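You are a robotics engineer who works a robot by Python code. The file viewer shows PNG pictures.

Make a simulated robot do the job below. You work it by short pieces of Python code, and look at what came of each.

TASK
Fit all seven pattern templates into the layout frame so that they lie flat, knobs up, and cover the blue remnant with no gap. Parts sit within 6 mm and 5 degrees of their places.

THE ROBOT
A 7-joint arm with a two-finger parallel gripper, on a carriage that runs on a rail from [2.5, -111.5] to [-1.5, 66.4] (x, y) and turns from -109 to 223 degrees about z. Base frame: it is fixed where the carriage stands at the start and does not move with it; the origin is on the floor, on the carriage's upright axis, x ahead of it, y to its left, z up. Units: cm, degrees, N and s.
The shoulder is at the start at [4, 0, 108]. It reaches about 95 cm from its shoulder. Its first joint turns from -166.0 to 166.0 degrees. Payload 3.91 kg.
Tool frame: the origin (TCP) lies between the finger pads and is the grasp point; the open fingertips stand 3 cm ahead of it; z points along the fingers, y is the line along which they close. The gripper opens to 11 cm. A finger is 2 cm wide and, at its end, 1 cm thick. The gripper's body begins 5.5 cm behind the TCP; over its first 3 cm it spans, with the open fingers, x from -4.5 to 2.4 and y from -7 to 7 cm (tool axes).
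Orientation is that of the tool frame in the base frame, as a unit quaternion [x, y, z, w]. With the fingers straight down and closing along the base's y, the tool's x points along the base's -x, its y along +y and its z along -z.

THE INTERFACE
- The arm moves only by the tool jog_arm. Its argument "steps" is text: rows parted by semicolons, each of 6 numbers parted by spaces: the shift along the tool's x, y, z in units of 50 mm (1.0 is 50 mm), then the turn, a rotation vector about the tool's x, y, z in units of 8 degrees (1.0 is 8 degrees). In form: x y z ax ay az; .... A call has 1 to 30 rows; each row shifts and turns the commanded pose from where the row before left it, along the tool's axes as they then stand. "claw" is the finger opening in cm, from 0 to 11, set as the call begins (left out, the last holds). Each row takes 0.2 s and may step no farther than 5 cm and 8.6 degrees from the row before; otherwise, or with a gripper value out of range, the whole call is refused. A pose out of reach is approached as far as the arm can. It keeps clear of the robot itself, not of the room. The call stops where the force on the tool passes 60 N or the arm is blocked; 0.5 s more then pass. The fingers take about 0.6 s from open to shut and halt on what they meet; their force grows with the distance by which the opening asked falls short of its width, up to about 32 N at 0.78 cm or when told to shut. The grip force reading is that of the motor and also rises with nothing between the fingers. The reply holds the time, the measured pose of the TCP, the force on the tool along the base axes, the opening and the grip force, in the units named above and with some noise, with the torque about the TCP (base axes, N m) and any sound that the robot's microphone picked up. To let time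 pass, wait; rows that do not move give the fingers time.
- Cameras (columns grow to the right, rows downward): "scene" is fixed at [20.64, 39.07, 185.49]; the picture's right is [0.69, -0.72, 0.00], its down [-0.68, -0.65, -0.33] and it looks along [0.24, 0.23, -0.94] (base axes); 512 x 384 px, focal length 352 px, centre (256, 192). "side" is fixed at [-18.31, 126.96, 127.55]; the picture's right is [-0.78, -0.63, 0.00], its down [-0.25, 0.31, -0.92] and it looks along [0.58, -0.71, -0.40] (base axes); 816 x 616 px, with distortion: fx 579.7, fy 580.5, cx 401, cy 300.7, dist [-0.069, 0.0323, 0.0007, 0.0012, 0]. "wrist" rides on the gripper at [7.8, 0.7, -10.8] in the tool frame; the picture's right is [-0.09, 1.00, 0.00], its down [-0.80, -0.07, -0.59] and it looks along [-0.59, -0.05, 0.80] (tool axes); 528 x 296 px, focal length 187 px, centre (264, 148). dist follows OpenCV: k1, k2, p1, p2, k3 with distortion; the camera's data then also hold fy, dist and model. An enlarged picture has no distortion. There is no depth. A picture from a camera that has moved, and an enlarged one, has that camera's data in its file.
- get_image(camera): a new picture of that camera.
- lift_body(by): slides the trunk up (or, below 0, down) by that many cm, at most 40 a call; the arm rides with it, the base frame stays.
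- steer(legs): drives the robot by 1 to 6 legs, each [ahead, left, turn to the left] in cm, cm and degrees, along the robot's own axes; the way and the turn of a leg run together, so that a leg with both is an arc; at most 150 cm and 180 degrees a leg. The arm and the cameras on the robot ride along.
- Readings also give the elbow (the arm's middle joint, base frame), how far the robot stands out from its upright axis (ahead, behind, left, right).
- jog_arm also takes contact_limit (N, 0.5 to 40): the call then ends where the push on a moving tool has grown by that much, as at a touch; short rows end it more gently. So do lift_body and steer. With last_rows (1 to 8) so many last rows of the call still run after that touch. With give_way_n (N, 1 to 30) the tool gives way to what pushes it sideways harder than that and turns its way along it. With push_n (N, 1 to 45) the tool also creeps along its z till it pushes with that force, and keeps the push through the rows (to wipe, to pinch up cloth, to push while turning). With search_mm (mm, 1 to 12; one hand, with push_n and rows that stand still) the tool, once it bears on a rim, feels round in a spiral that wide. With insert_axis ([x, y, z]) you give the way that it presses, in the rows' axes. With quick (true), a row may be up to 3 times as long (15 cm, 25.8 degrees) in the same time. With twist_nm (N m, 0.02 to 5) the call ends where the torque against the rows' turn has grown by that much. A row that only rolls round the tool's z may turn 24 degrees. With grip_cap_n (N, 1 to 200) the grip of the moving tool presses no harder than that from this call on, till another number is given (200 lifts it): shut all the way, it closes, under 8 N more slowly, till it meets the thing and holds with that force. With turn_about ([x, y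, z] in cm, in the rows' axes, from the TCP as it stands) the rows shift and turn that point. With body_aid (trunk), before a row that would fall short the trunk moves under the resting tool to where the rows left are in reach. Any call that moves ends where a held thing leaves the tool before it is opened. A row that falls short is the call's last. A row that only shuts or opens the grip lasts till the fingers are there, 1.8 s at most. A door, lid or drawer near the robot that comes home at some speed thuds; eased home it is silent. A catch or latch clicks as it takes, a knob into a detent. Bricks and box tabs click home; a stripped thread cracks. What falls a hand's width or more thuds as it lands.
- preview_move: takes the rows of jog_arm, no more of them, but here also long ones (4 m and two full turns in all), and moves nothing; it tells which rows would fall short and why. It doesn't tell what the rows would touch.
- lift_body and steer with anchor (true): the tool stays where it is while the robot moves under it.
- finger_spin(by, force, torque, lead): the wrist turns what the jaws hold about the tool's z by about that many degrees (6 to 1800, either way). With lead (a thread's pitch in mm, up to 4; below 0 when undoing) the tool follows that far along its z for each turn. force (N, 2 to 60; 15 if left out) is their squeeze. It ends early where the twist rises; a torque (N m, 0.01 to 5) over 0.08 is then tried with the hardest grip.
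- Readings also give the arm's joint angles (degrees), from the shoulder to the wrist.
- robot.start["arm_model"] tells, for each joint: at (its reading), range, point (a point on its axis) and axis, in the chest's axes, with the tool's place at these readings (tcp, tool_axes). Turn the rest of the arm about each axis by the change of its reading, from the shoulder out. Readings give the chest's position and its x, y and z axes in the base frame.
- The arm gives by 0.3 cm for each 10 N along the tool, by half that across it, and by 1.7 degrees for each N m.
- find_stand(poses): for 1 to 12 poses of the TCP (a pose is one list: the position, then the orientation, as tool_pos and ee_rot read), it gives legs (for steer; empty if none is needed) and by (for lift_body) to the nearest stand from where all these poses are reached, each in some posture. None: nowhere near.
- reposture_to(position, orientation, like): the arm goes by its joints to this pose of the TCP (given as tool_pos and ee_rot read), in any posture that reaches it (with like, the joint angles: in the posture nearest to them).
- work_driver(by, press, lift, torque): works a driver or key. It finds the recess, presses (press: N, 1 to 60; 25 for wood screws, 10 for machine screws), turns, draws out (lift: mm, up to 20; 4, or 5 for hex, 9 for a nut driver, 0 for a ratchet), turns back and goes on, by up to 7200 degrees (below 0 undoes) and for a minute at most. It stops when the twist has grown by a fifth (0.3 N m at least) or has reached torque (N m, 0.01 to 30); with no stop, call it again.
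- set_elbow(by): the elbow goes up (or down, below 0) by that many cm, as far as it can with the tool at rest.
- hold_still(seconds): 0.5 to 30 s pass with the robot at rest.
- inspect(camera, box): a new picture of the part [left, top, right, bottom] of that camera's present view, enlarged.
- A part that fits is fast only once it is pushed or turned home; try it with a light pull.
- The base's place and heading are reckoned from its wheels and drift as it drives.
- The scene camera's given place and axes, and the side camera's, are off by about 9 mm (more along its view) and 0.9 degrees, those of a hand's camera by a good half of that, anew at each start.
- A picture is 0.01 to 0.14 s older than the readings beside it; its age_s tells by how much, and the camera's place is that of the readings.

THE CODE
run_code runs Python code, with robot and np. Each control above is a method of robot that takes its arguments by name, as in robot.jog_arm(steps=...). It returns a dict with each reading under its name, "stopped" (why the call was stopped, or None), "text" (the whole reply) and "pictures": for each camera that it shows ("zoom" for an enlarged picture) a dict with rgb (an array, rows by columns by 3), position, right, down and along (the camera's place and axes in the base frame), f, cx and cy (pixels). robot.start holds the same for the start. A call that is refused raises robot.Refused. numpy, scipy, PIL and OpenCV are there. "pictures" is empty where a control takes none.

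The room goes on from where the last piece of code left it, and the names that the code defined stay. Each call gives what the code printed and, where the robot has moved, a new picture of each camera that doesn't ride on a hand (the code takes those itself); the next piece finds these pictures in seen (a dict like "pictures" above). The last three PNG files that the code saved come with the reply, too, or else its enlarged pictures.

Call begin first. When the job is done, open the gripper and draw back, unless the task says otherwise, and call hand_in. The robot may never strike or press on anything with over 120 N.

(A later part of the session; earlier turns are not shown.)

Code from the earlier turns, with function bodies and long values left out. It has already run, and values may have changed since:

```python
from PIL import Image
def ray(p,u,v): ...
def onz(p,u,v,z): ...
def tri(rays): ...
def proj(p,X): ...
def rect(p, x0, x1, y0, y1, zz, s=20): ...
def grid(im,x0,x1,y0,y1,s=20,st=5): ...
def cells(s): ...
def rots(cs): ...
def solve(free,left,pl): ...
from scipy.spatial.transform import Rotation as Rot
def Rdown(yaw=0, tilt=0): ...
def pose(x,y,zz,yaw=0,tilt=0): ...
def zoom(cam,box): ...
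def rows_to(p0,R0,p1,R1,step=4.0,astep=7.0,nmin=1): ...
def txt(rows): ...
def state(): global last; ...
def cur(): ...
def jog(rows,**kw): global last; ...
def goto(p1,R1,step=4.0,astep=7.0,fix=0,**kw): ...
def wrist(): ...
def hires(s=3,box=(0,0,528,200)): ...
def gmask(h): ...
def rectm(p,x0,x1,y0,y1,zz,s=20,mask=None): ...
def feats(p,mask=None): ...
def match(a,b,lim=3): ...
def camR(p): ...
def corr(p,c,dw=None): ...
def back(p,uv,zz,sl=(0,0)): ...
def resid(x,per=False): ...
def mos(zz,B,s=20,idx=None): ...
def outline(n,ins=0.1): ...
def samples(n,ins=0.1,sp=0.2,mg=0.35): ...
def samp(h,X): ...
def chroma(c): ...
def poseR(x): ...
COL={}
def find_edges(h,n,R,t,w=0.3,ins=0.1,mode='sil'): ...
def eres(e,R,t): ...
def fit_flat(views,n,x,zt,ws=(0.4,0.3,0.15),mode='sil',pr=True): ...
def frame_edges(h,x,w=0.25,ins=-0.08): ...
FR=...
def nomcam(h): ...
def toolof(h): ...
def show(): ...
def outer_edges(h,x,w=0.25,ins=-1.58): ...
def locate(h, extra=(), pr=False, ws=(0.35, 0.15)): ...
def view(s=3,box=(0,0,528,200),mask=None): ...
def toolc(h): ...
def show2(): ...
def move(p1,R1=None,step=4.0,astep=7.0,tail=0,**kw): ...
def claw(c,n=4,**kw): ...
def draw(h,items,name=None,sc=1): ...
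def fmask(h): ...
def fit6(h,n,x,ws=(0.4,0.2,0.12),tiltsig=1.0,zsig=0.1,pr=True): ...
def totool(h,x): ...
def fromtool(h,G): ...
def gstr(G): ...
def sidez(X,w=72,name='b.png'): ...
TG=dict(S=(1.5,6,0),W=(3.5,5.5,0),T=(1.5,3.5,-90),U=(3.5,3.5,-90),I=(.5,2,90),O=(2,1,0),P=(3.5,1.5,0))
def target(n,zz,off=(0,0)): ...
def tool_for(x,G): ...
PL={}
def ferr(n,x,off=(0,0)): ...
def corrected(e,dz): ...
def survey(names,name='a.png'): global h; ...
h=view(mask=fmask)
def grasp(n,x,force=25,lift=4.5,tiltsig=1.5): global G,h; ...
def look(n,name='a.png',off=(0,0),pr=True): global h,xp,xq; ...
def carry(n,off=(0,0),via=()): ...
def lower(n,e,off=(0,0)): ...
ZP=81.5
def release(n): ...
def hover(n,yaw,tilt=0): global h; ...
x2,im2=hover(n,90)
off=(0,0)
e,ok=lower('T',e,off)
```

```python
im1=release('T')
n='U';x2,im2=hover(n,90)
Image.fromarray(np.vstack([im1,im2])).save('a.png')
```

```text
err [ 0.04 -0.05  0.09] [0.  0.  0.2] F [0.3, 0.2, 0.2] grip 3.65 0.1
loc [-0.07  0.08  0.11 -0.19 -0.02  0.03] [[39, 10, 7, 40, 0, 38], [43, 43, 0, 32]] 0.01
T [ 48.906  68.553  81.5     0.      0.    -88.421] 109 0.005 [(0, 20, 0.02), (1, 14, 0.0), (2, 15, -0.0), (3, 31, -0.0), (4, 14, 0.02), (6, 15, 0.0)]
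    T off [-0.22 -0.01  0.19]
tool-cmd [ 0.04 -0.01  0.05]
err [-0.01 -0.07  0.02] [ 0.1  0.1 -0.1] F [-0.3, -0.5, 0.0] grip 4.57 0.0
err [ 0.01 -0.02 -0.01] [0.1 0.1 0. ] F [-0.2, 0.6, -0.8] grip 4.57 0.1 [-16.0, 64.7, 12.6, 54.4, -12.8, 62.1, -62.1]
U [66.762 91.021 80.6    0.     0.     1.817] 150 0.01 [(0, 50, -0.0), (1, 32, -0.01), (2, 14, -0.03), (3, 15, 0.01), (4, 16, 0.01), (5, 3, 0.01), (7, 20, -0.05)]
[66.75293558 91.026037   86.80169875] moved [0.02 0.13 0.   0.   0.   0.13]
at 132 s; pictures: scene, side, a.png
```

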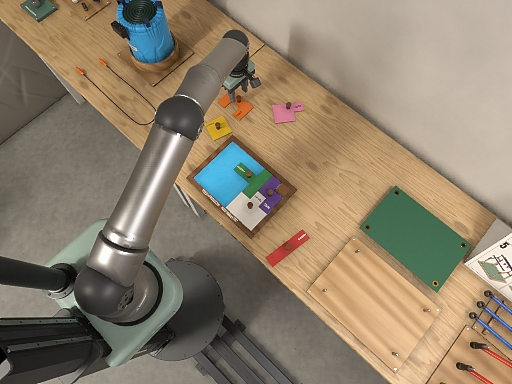

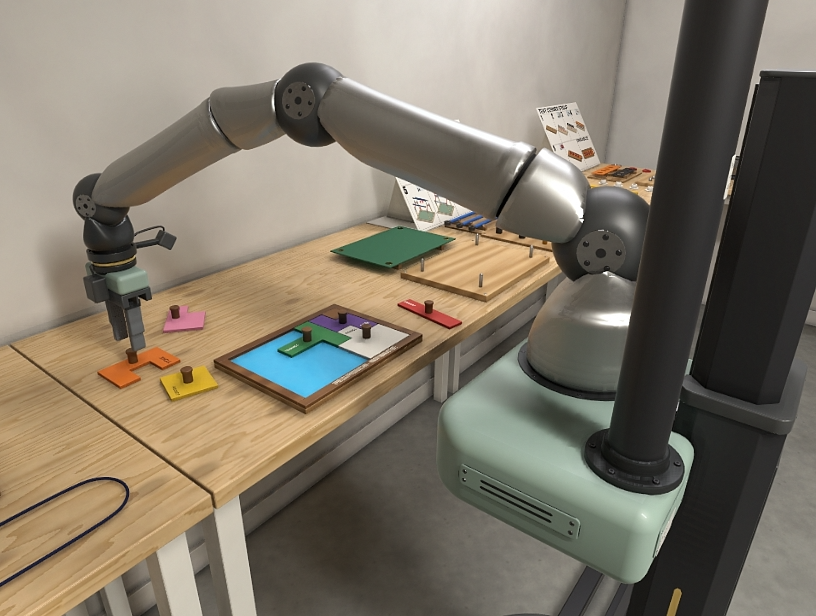

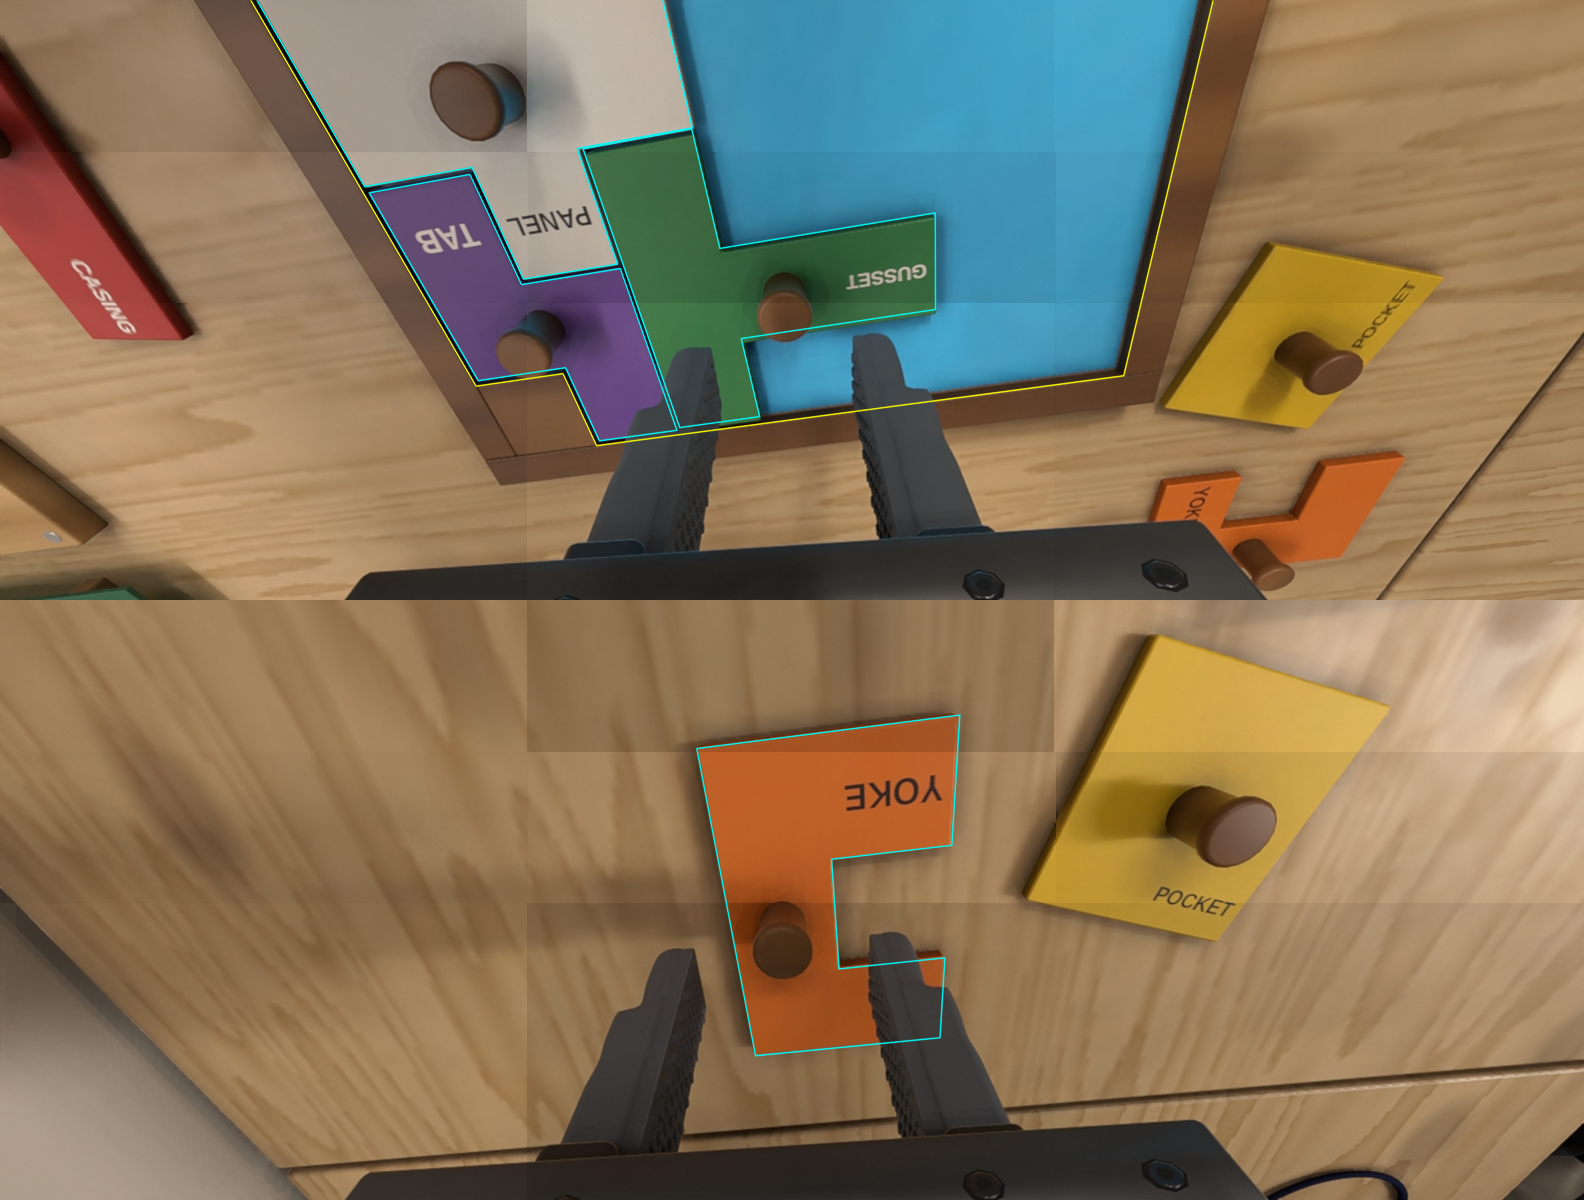

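```python
PL['T']=target('T',ZP)
_fe=find_edges
def find_edges(h,n,R,t,w=0.3,ins=0.1,mode='sil'):
    e=_fe(h,n,R,t,w,ins,'top' if mode=='hid' else mode)
    if mode=='hid':
        X=R.apply(e['Q'])+t;k=((h['position']-X)*R.apply(e['N'])).sum(1)<0.3
        e={a:(b[k] if a!='h' else b) for a,b in e.items()}
    return e
def survey(names,name='a.png'):
    global h
    h=locate(view(mask=fmask),pr=True)
    for m in names:
        x=PL.get(m,target(m,ZP));PL[m]=fit_flat([h],m,x,ZP,ws=(0.2,0.12),mode='hid');print('   ',m,'off',ferr(m,PL[m])[[0,1,5]].round(2))
    return draw(h,[('F',FR,-.07)]+[(m,x,.1) for m,x in PL.items()],name)
print(grasp('U',x2))
```

```text
err [-0.06 -0.07 -0.02] [0.1 0.1 0. ] F [-0.7, -0.8, 0.0] grip 4.57 0.1
U [66.84 90.96 80.73 -0.03  0.01  1.81] 148 0.005 [(0, 50, -0.0), (1, 32, 0.0), (2, 14, -0.0), (3, 15, 0.01), (4, 16, 0.01), (7, 21, -0.0)]
before [-0.044 -0.096  3.419] [ -0.1   -0.11 -88.17]
(1.64, 23.2, [-0.31, 0.11, 0.02], [-0.04, -0.01, -0.02])
U [66.72 90.95 80.78 -0.06  0.26  1.71] 118 0.009 [(0, 19, -0.0), (1, 32, 0.0), (2, 14, -0.01), (3, 15, 0.01), (4, 3, 0.02), (5, 8, -0.01), (6, 14, 0.01), (7, 13, -0.02)]
shut [-0.04   0.037  3.372] [ -0.14   0.18 -88.27]
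err [-0.01  0.04  0.  ] [0.1 0.1 0. ] F [0.19, -0.14, -0.18] grip 1.64 23.7
U [66.77 90.95 85.24 -0.38  0.63  1.63] 118 0.008 [(0, 19, 0.01), (1, 32, 0.0), (2, 14, -0.01), (3, 15, 0.01), (4, 3, 0.04), (5, 8, -0.0), (6, 14, 0.0), (7, 13, -0.0)]
lifted [-0.041  0.016  3.356] [ -0.53   0.51 -88.27]
True
at 138 s; pictures: scene, side, a.png, b.png
```

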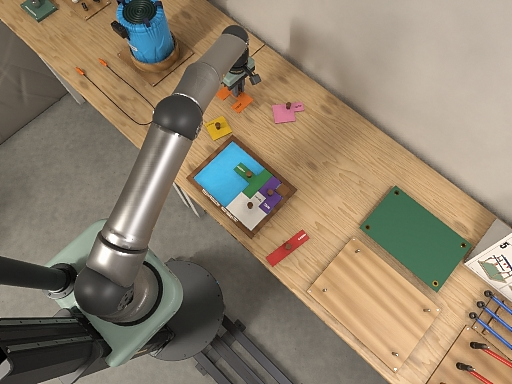

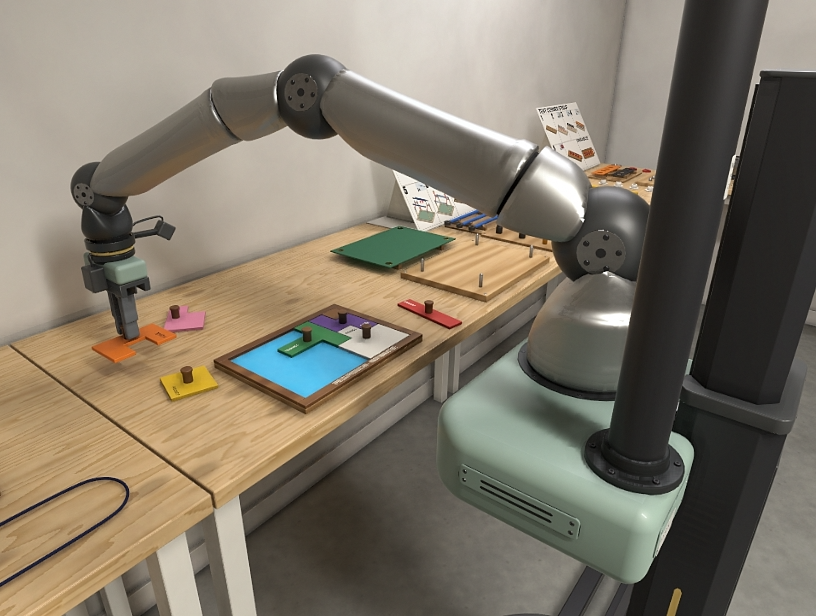

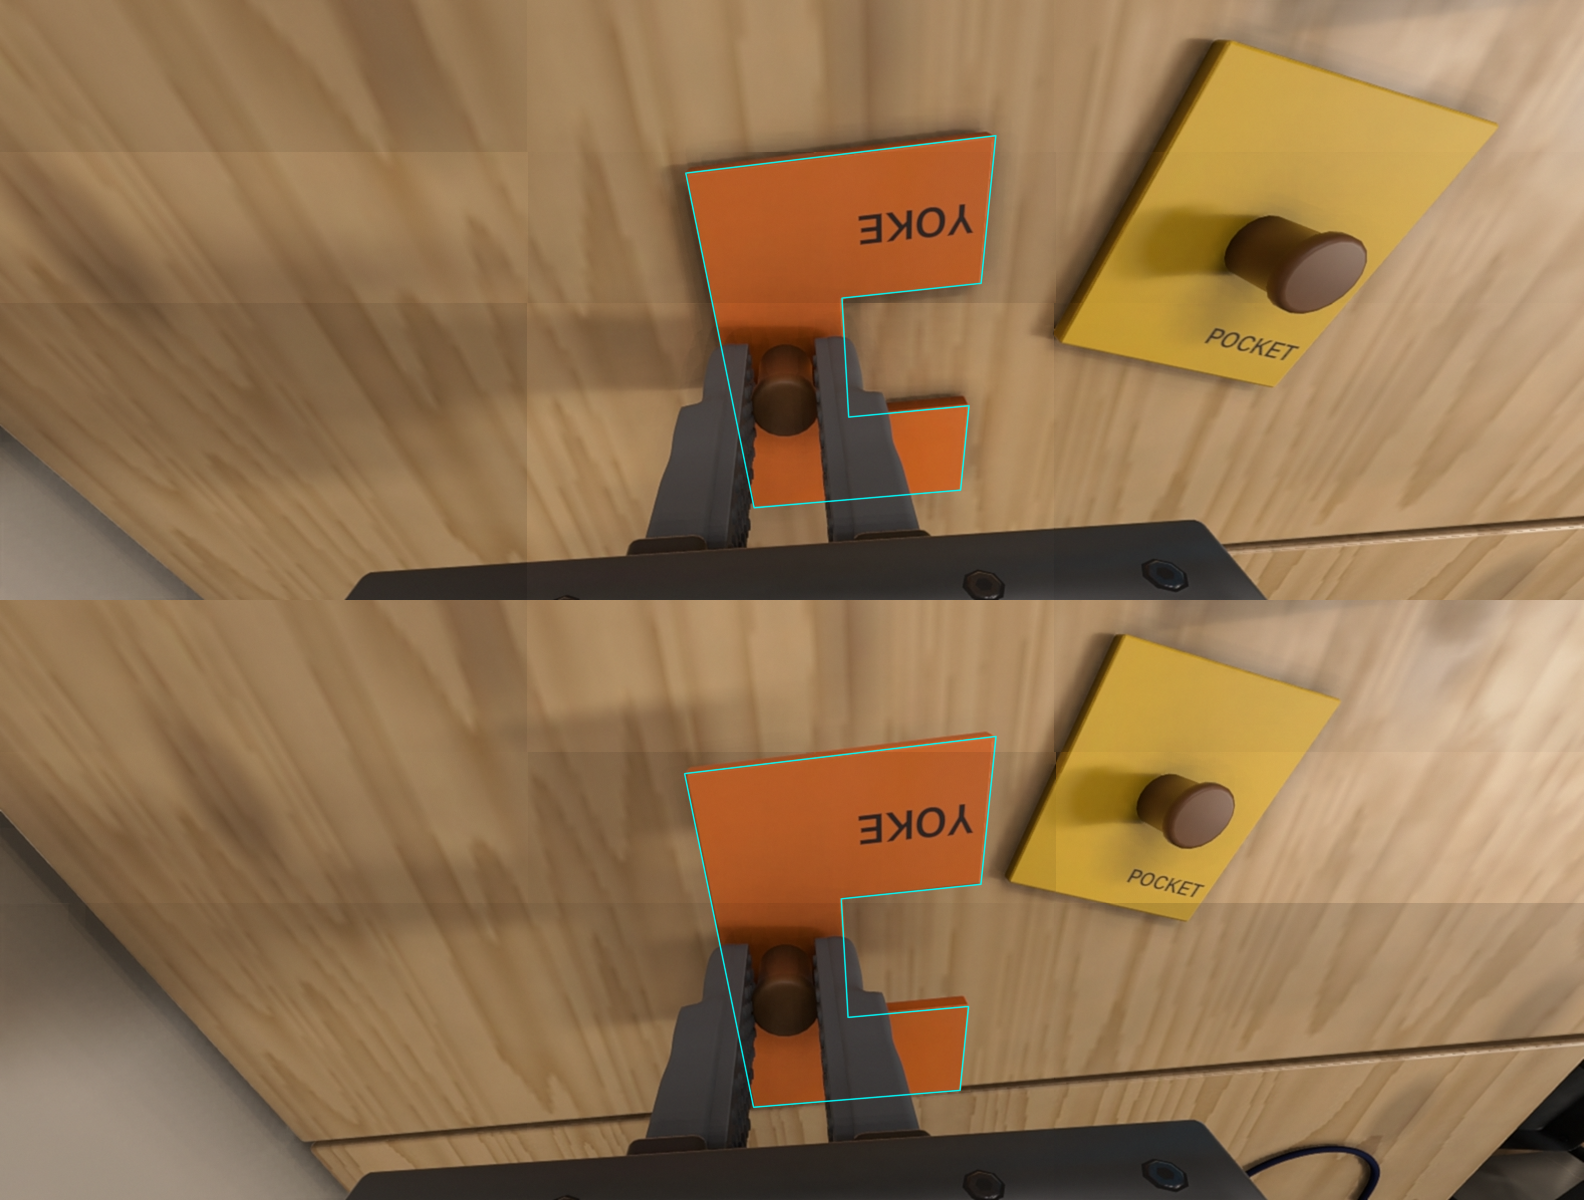

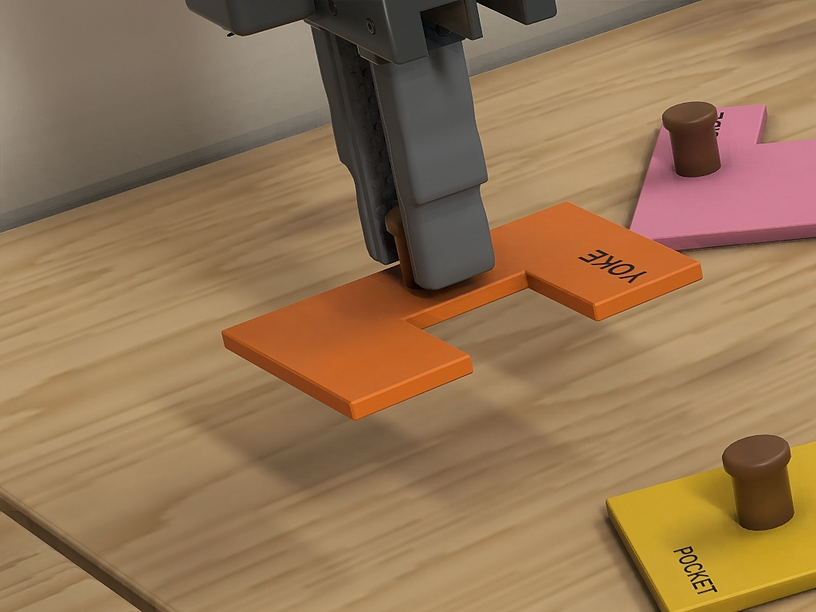

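```python
G=(np.array([-0.04,0.025,3.365]),Rdown(0).inv()*Rot.from_euler('xyz',[-0.3,0.3,-88.27],degrees=True))
off=(0,0);e=carry('U',off)
for m in 'TW':
    x=fit_flat([h],m,PL[m],ZP,ws=(0.2,0.12),mode='hid');print(m,ferr(m,x).round(2))
```

```text
err [-0.13 -0.02 -0.  ] [-0. -0.  0.] F [0.1, 0.8, 0.1] grip 1.64 23.3
err [-0.01 -0.04 -0.11] [0.1 0.1 0.3] F [0.0, -0.6, 1.2] grip 1.64 23.5
err [-0.02 -0.12 -0.11] [ 0.1 -0.  -0.1] F [0.37, -0.08, -0.37] grip 1.64 23.1
loc [ 0.    0.07 -0.01 -0.3  -0.01  0.07] [[0, 0, 0, 42, 56, 45], [0, 36, 0, 38]] 0.008
U [ 41.91  68.34  82.65  -0.03   0.02 -88.69] 114 0.009 [(0, 19, 0.0), (1, 32, 0.01), (2, 14, -0.01), (3, 15, 0.02), (4, 3, 0.05), (5, 4, 0.02), (6, 14, 0.0), (7, 13, -0.0)]
err [ 0.01 -0.04 82.62 -0.04 -0.14 -0.14] refit [-0.02 -0.05 82.65 -0.03  0.02 -0.07] tool-cmd [ 0.01 -0.04 -0.03]
T [ 49.124  68.604  81.5     0.      0.    -86.08 ] 13 0.01 [(0, 6, 0.0), (4, 7, 0.0)]
T [-0.    0.04 81.5   0.    0.    2.54]
W [42.117 61.181 81.5    0.     0.     1.391] 75 0.002 [(0, 12, 0.0), (1, 14, -0.0), (2, 13, -0.0), (3, 32, 0.0), (6, 4, -0.0)]
W [ 0.01 -0.01 81.5   0.    0.    0.01]
at 145 s; pictures: scene, side, a.png, b.png
```

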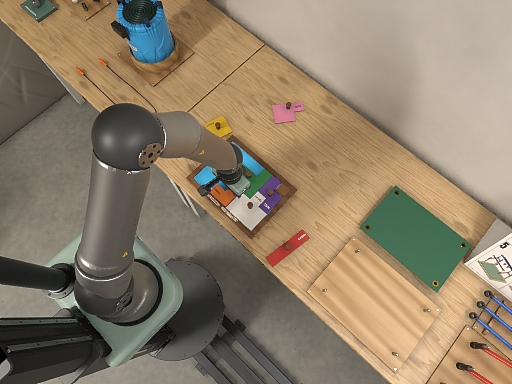

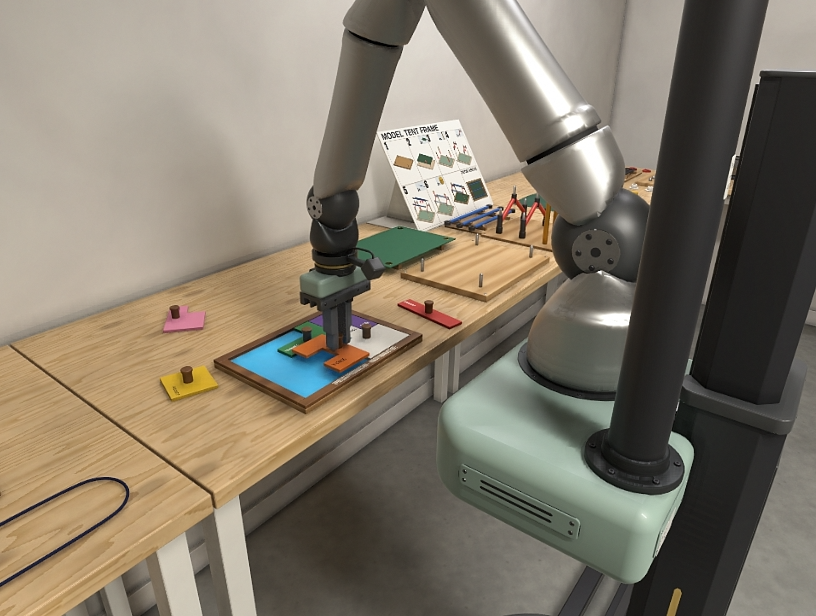

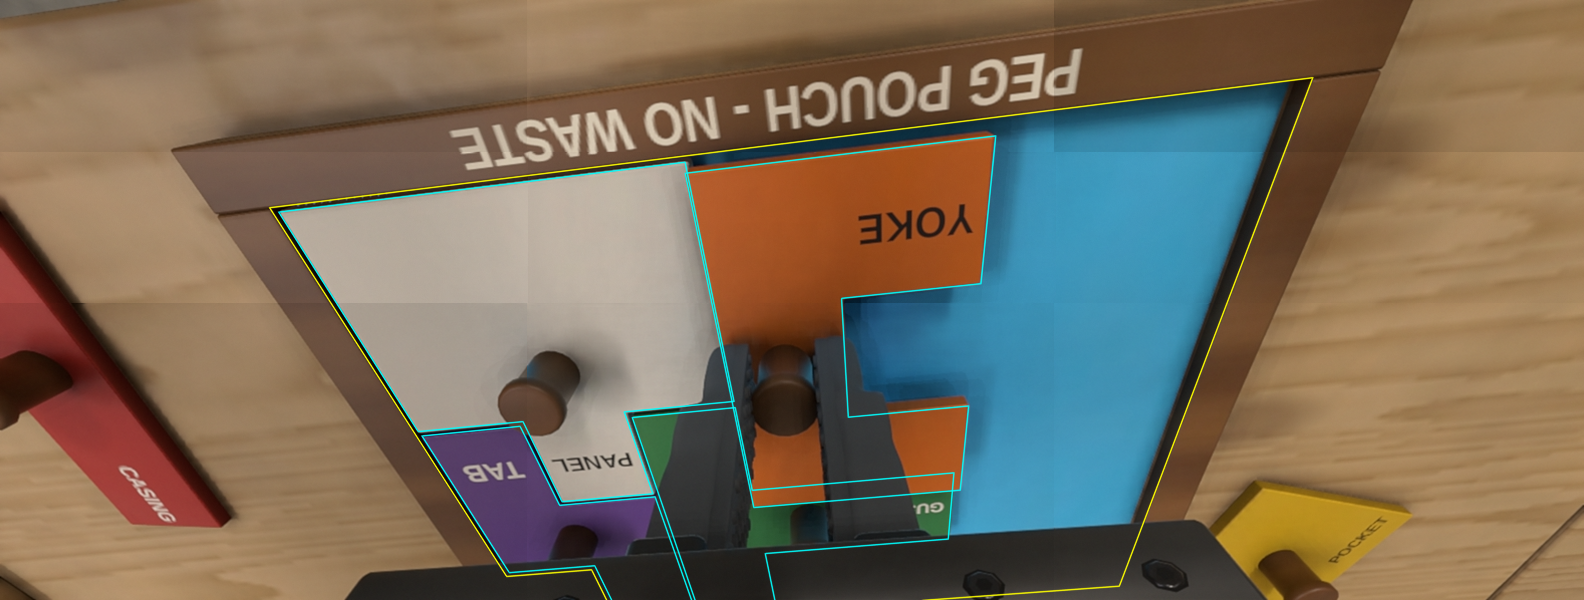

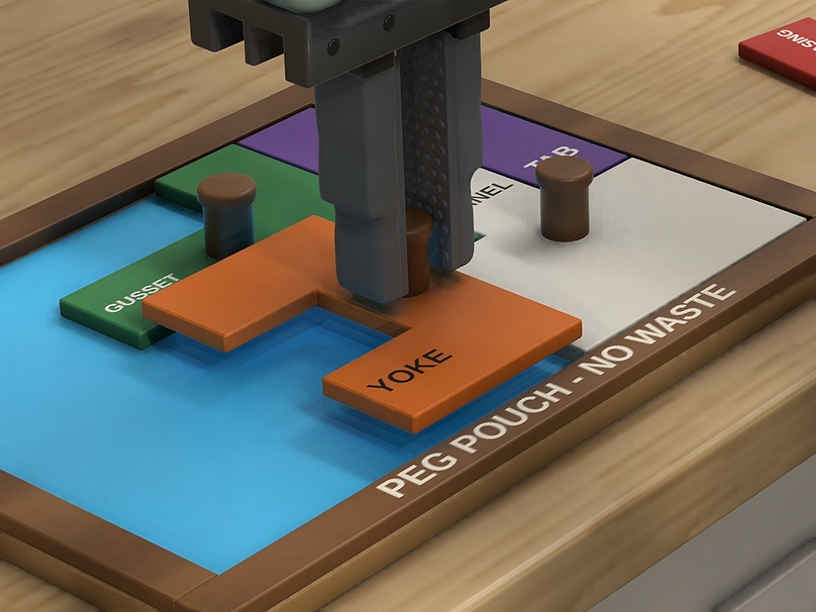

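```python
e,ok=lower('U',e,off);print(ok)
```

```text
err [-0.02  0.09 -0.07] [0.1 0.2 0.2] F [0.11, -0.2, -0.32] grip 1.64 23.9
err [-0.08  0.04 82.2  -0.07 -0.14  0.36] refit [-0.1   0.02 82.27 -0.38  0.18  0.52] tool-cmd [-0.07  0.01 -0.03]
err [-0.04 -0.1  -0.14] [ 0.2  0.2 -0.1] F [-0.35, 0.14, -0.02] grip 1.64 23.9
err [ 0.01 -0.05 81.68 -0.03 -0.1  -0.12] refit [-0.01 -0.08 81.76 -0.61  0.27  0.21] tool-cmd [-0.04 -0.05 -0.07]
STOPPED stopped in row 2: the force on the tool changed by as much as was asked; the commanded pose now lies on the row's line, as far along as the tool got
err [-0.01 -0.18  0.07] [ 0.2  0.2 -0.2] F [0.1, -0.9, -0.6] grip 1.64 23.3
loc [ 0.06  0.02  0.04 -0.26 -0.06  0.04] [[0, 0, 0, 39, 57, 42], [0, 33, 0, 35]] 0.01
U [ 41.93  68.31  81.62  -0.8   -0.08 -88.35] 118 0.008 [(0, 19, 0.01), (1, 32, -0.0), (2, 14, 0.0), (3, 15, -0.01), (4, 3, 0.06), (5, 8, -0.0), (6, 14, -0.0), (7, 13, -0.0)]
err [ 0.01 -0.04 81.55 -0.04 -0.12 -0.13] refit [-0.   -0.09 81.62 -0.8  -0.08  0.27] tool-cmd [-0.02  0.09 -0.  ]
True
at 147 s; pictures: scene, side, a.png, b.png
```

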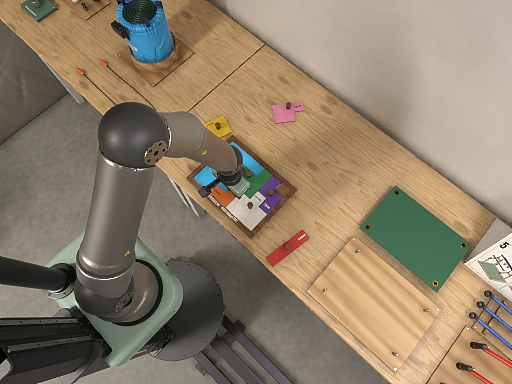

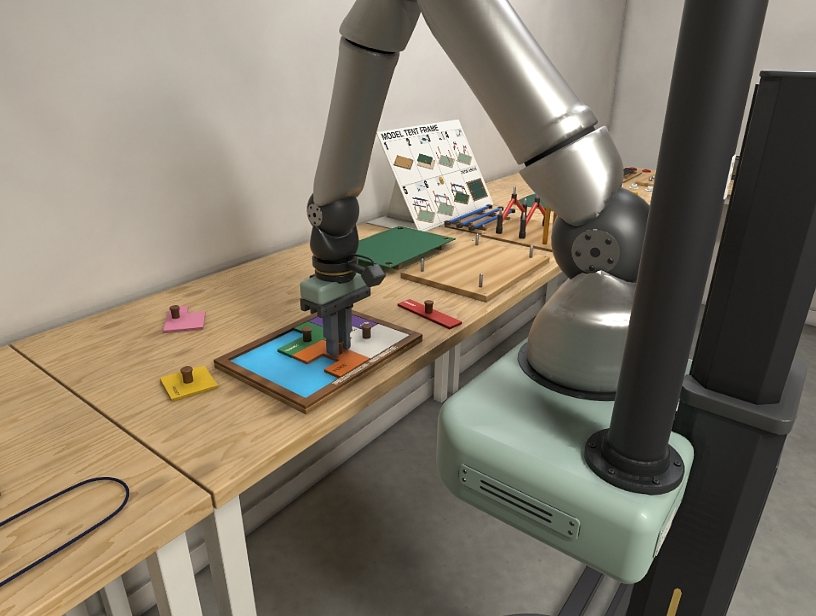

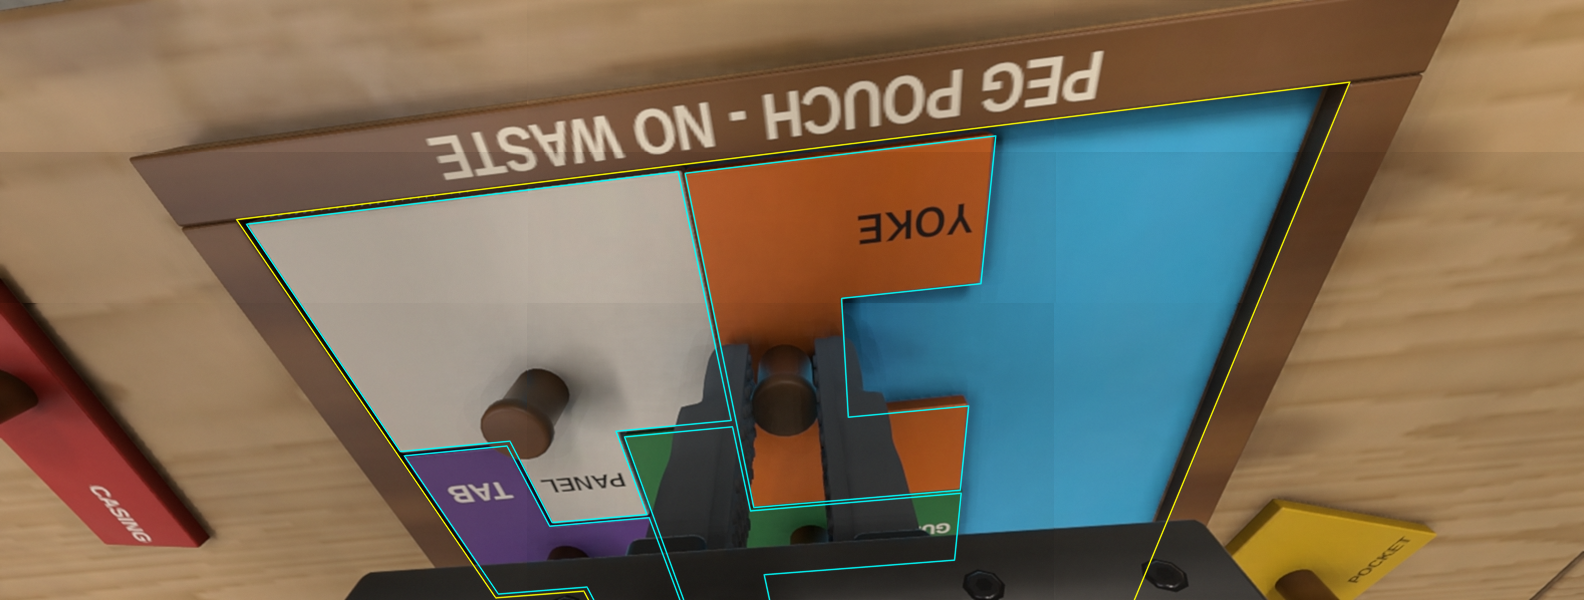

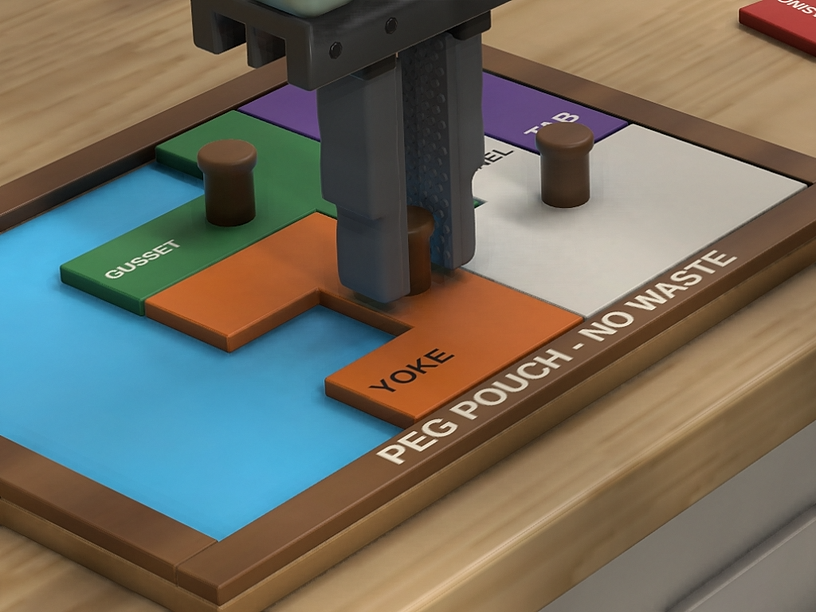

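```python
im1=release('U')
n='I';x2,im2=hover(n,85)
Image.fromarray(np.vstack([im1,im2])).save('a.png')
```

```text
err [-0.06 -0.11  0.19] [ 0.3  0.  -0.1] F [-0.4, 0.0, 0.1] grip 3.63 0.1
loc [-0.03  0.21  0.09 -0.1  -0.09  0.12] [[0, 0, 4, 47, 83, 59], [0, 46, 0, 48]] 0.009
U [ 41.971  68.285  81.5     0.      0.    -88.556] 116 0.05 [(0, 50, 0.05), (2, 14, 0.05), (3, 15, 0.0), (4, 16, 0.07), (6, 5, 0.05), (7, 16, -0.01)]
    U off [ 0.04 -0.11  0.06]
tool-cmd [-0.07 -0.09  0.14]
err [ 0.29 -0.1  -0.17] [ 0.3 -0.   0.1] F [1.3, -0.4, 0.6] grip 4.51 0.1
err [ 0.12 -0.1  -0.1 ] [ 0.3 -0.  -0.1] F [-0.5, -0.6, 0.2] grip 4.51 0.1 [39.5, 34.1, 13.2, 119.7, -15.3, 27.8, -99.5]
I [40.965 44.416 80.6    0.     0.    -8.736] 82 0.0 [(0, 14, -0.0), (1, 67, -0.0), (3, 1, -0.01)]
[41.18207662 44.44509759 86.79780688] moved [-0.03  0.02  0.    0.    0.   -0.18]
at 155 s; pictures: scene, side, a.png
```

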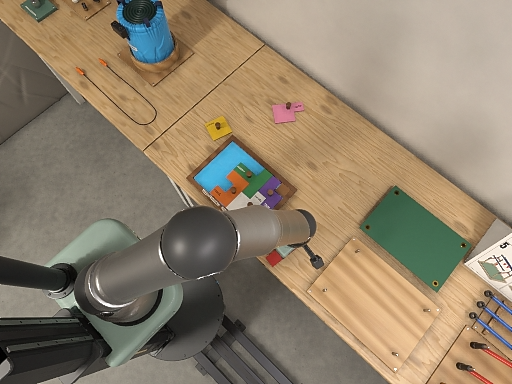

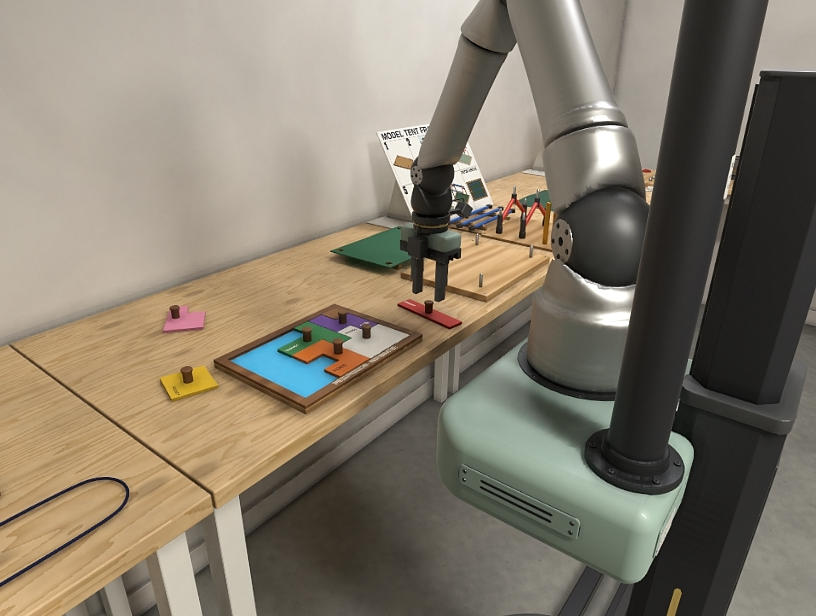

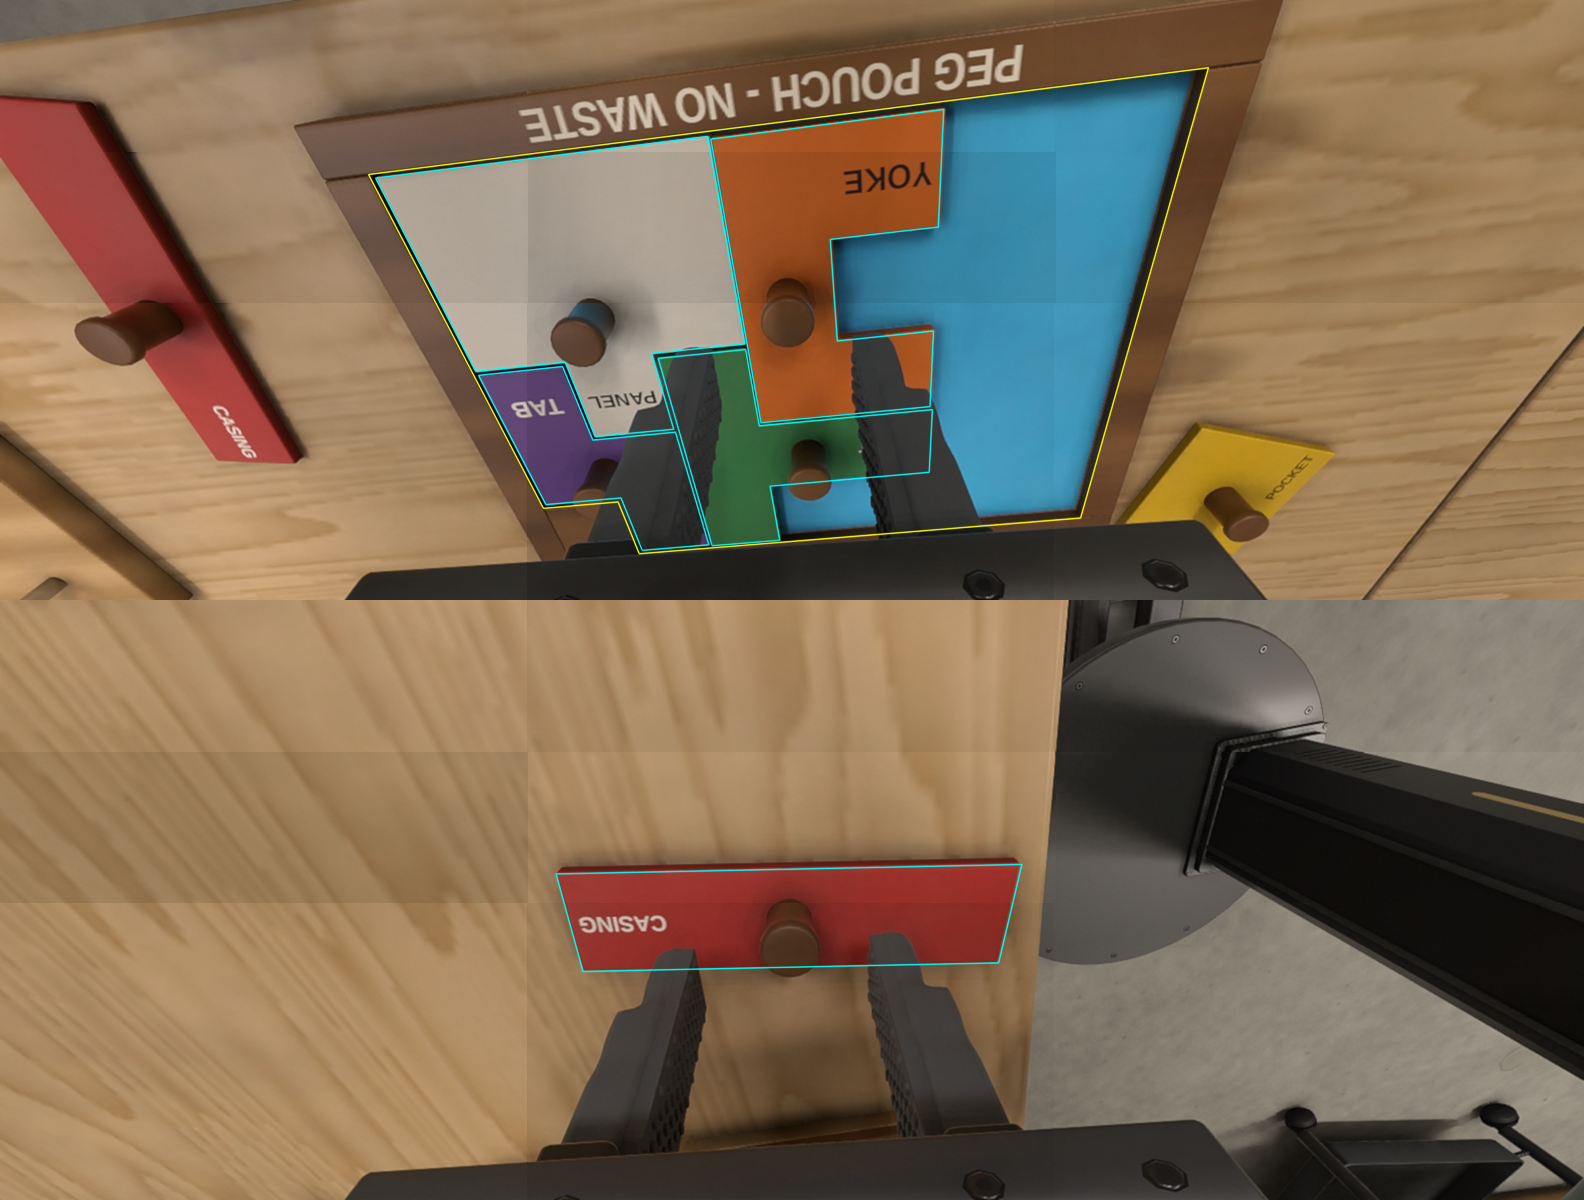

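```python
TG['I']=(.5,2,-90);PL['U']=target('U',ZP,(0.01,-0.05))
def recol(n,x):
    Q,N,_=samples(n,0.6);COL[n]=np.nanmedian(samp(h,poseR(x).apply(Q)+x[:3]),0);print(COL[n])
recol('I',x2);x2=fit_flat([h],'I',x2,80.6)
print(grasp('I',x2))
```

```text
[145.1524    47.92031   41.070015]
I [40.988 44.409 80.6    0.     0.    -8.743] 125 0.01 [(0, 14, -0.02), (1, 68, 0.0), (2, 14, -0.03), (3, 29, -0.01)]
err [ 0.02  0.03 -0.13] [ 0.3 -0.  -0.1] F [-0.2, 0.2, 0.7] grip 4.51 0.0
I [41.   44.35 80.59  0.   -0.01 -8.59] 116 0.001 [(0, 14, 0.0), (1, 68, 0.0), (2, 14, 0.0), (3, 20, -0.0)]
before [ 0.025 -0.12   3.279] [ -0.17   0.04 -93.51]
(1.66, 24.4, [0.08, 0.03, -0.11], [-0.01, -0.06, 0.0])
I [40.85 44.37 80.61  0.   -0.   -8.69] 126 0.0 [(0, 14, 0.0), (1, 68, 0.0), (2, 14, 0.0), (3, 30, 0.0)]
shut [0.017 0.017 3.256] [ -0.17   0.07 -93.6 ]
err [-0.07  0.05 -0.1 ] [ 0.3 -0.2 -0.1] F [0.18, 0.03, -0.24] grip 1.66 23.5
I [40.93 44.48 85.17 -0.05  0.31 -8.62] 126 0.0 [(0, 14, -0.0), (1, 68, 0.0), (2, 14, -0.0), (3, 30, 0.0)]
lifted [0.016 0.012 3.253] [ -0.36   0.2  -93.51]
True
at 161 s; pictures: scene, side, a.png, b.png
```

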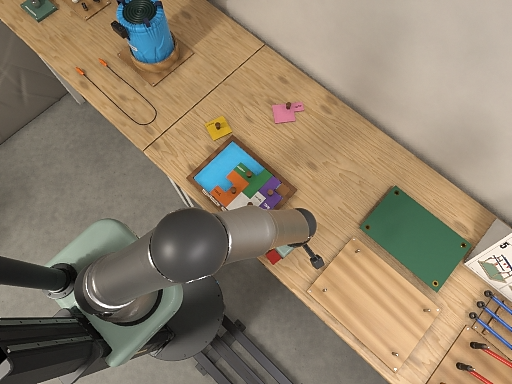

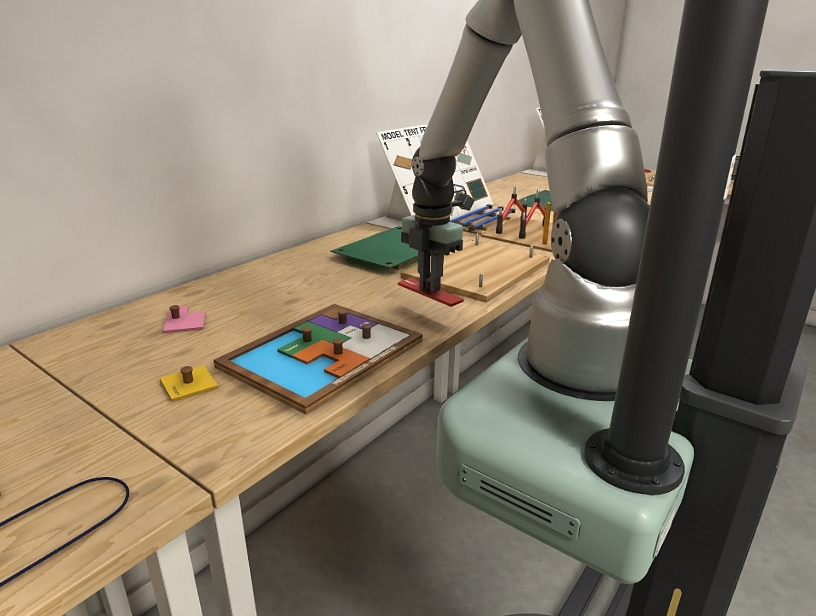

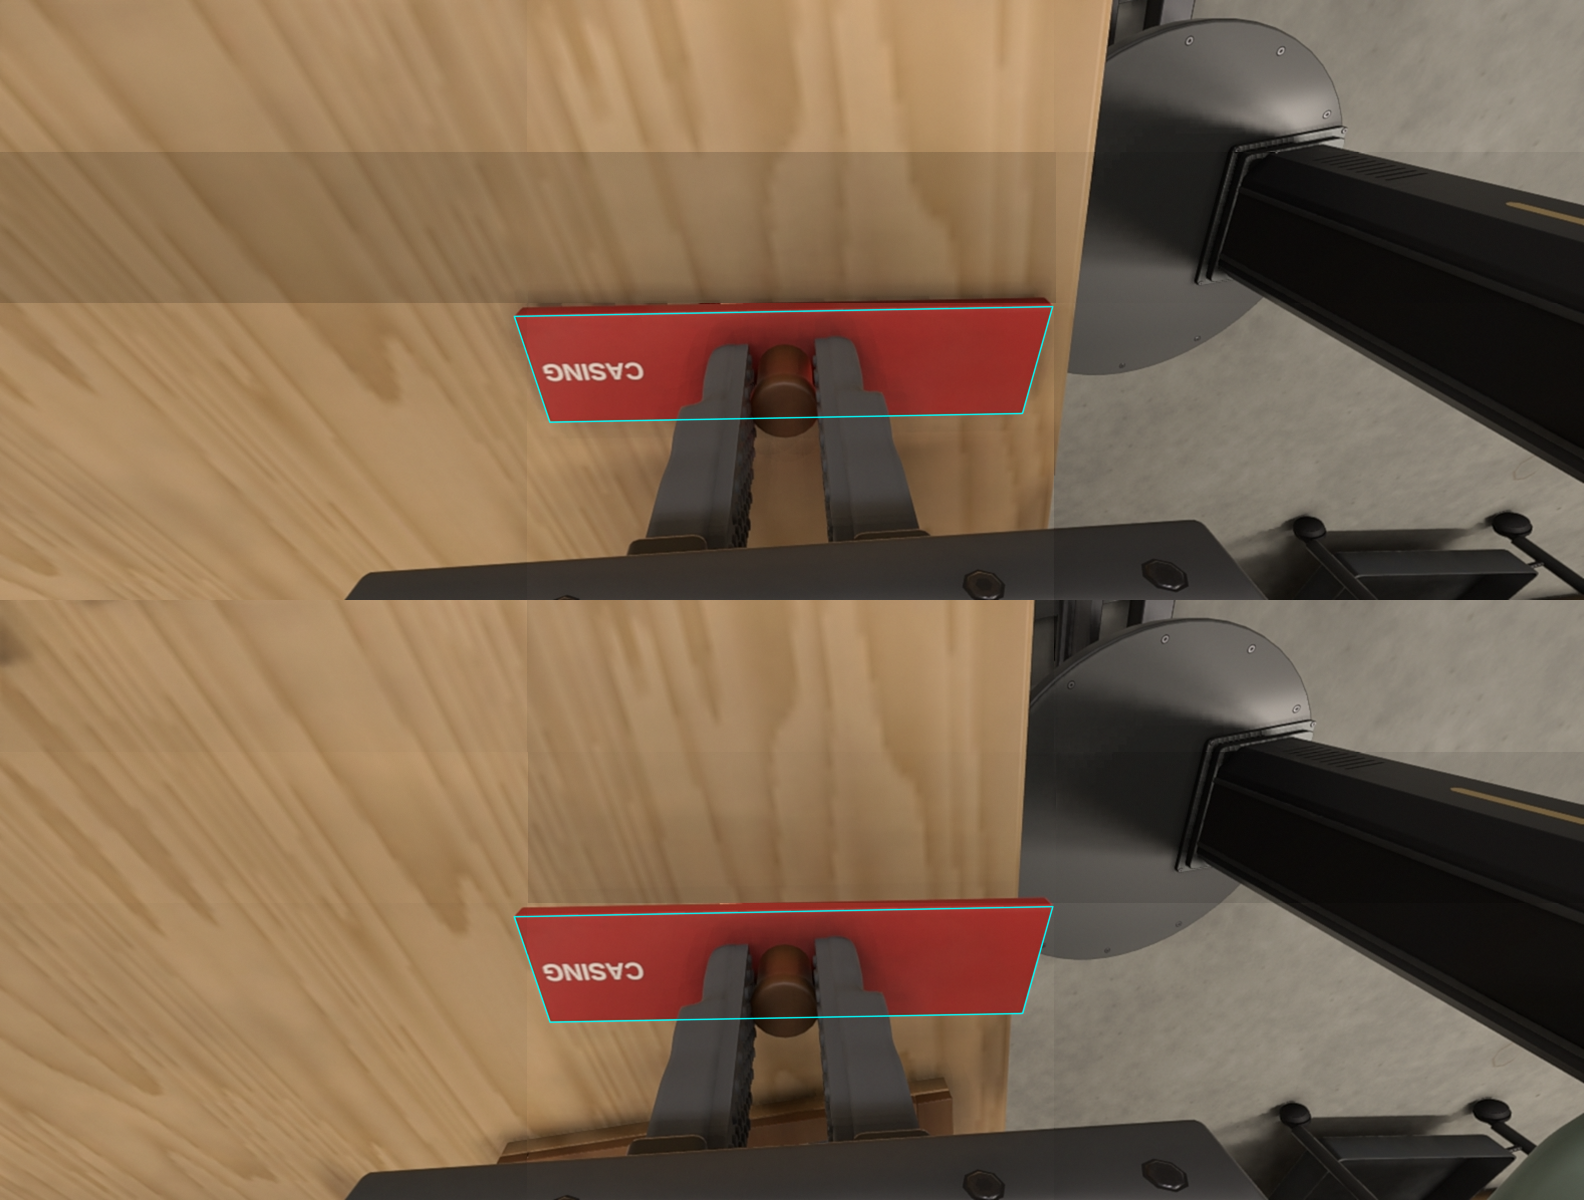

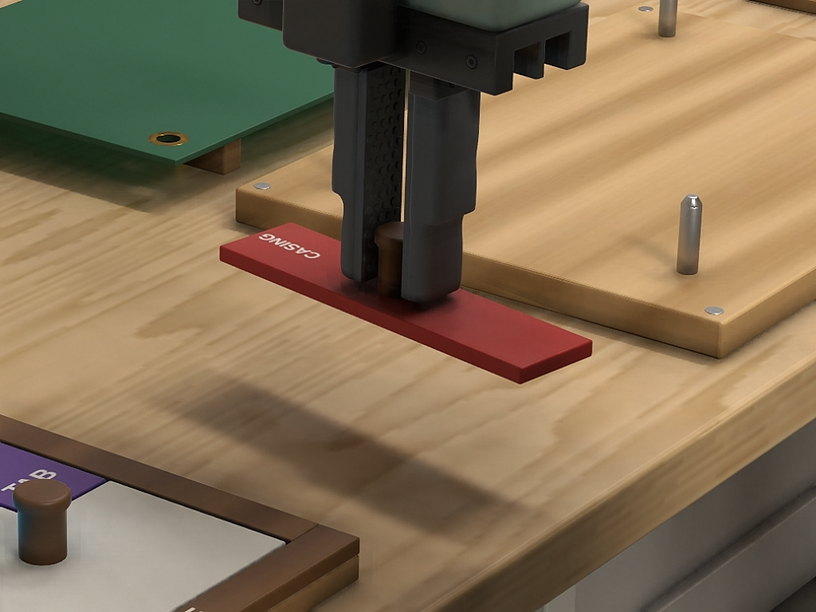

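```python
off=(0.02,0.02);e=carry('I',off)
for m in 'TU':
    x=fit_flat([h],m,PL[m],ZP,ws=(0.15,0.12),mode='hid');print(m,ferr(m,x).round(2))
```

```text
err [-0.07 -0.09 -0.09] [ 0.4  0.1 -0.3] F [-0.5, 0.0, -0.3] grip 1.66 23.4
err [ 0.04 -0.   -0.1 ] [ 0.1 -0.1  0.2] F [-0.2, 0.4, 0.2] grip 1.66 24.3
err [-0.07  0.05 -0.04] [ 0.2 -0.1  0.3] F [0.44, -0.17, -0.17] grip 1.66 23.3
loc [-0.11  0.02  0.01 -0.13 -0.1  -0.1 ] [[22, 10, 10, 12, 0, 21], [52, 18, 0, 25]] 0.007
I [ 52.57  74.15  82.57   0.81   0.12 -88.34] 95 0.003 [(0, 14, -0.0), (1, 37, 0.0), (2, 14, -0.0), (3, 30, 0.01)]
err [-0.02  0.09 82.55  0.23  0.03  0.27] refit [-0.04  0.08 82.57  0.81  0.12  0.28] tool-cmd [-0.03  0.09 -0.1 ]
T [ 49.074  68.526  81.5     0.      0.    -87.928] 89 0.013 [(0, 49, -0.0), (5, 26, 0.0), (7, 14, -0.0)]
T [-0.05 -0.04 81.5   0.    0.    0.69]
U [ 41.953  68.343  81.5     0.      0.    -88.563] 24 0.0 [(7, 24, -0.0)]
U [ 0.02 -0.05 81.5   0.    0.    0.05]
at 167 s; pictures: scene, side, a.png, b.png
```

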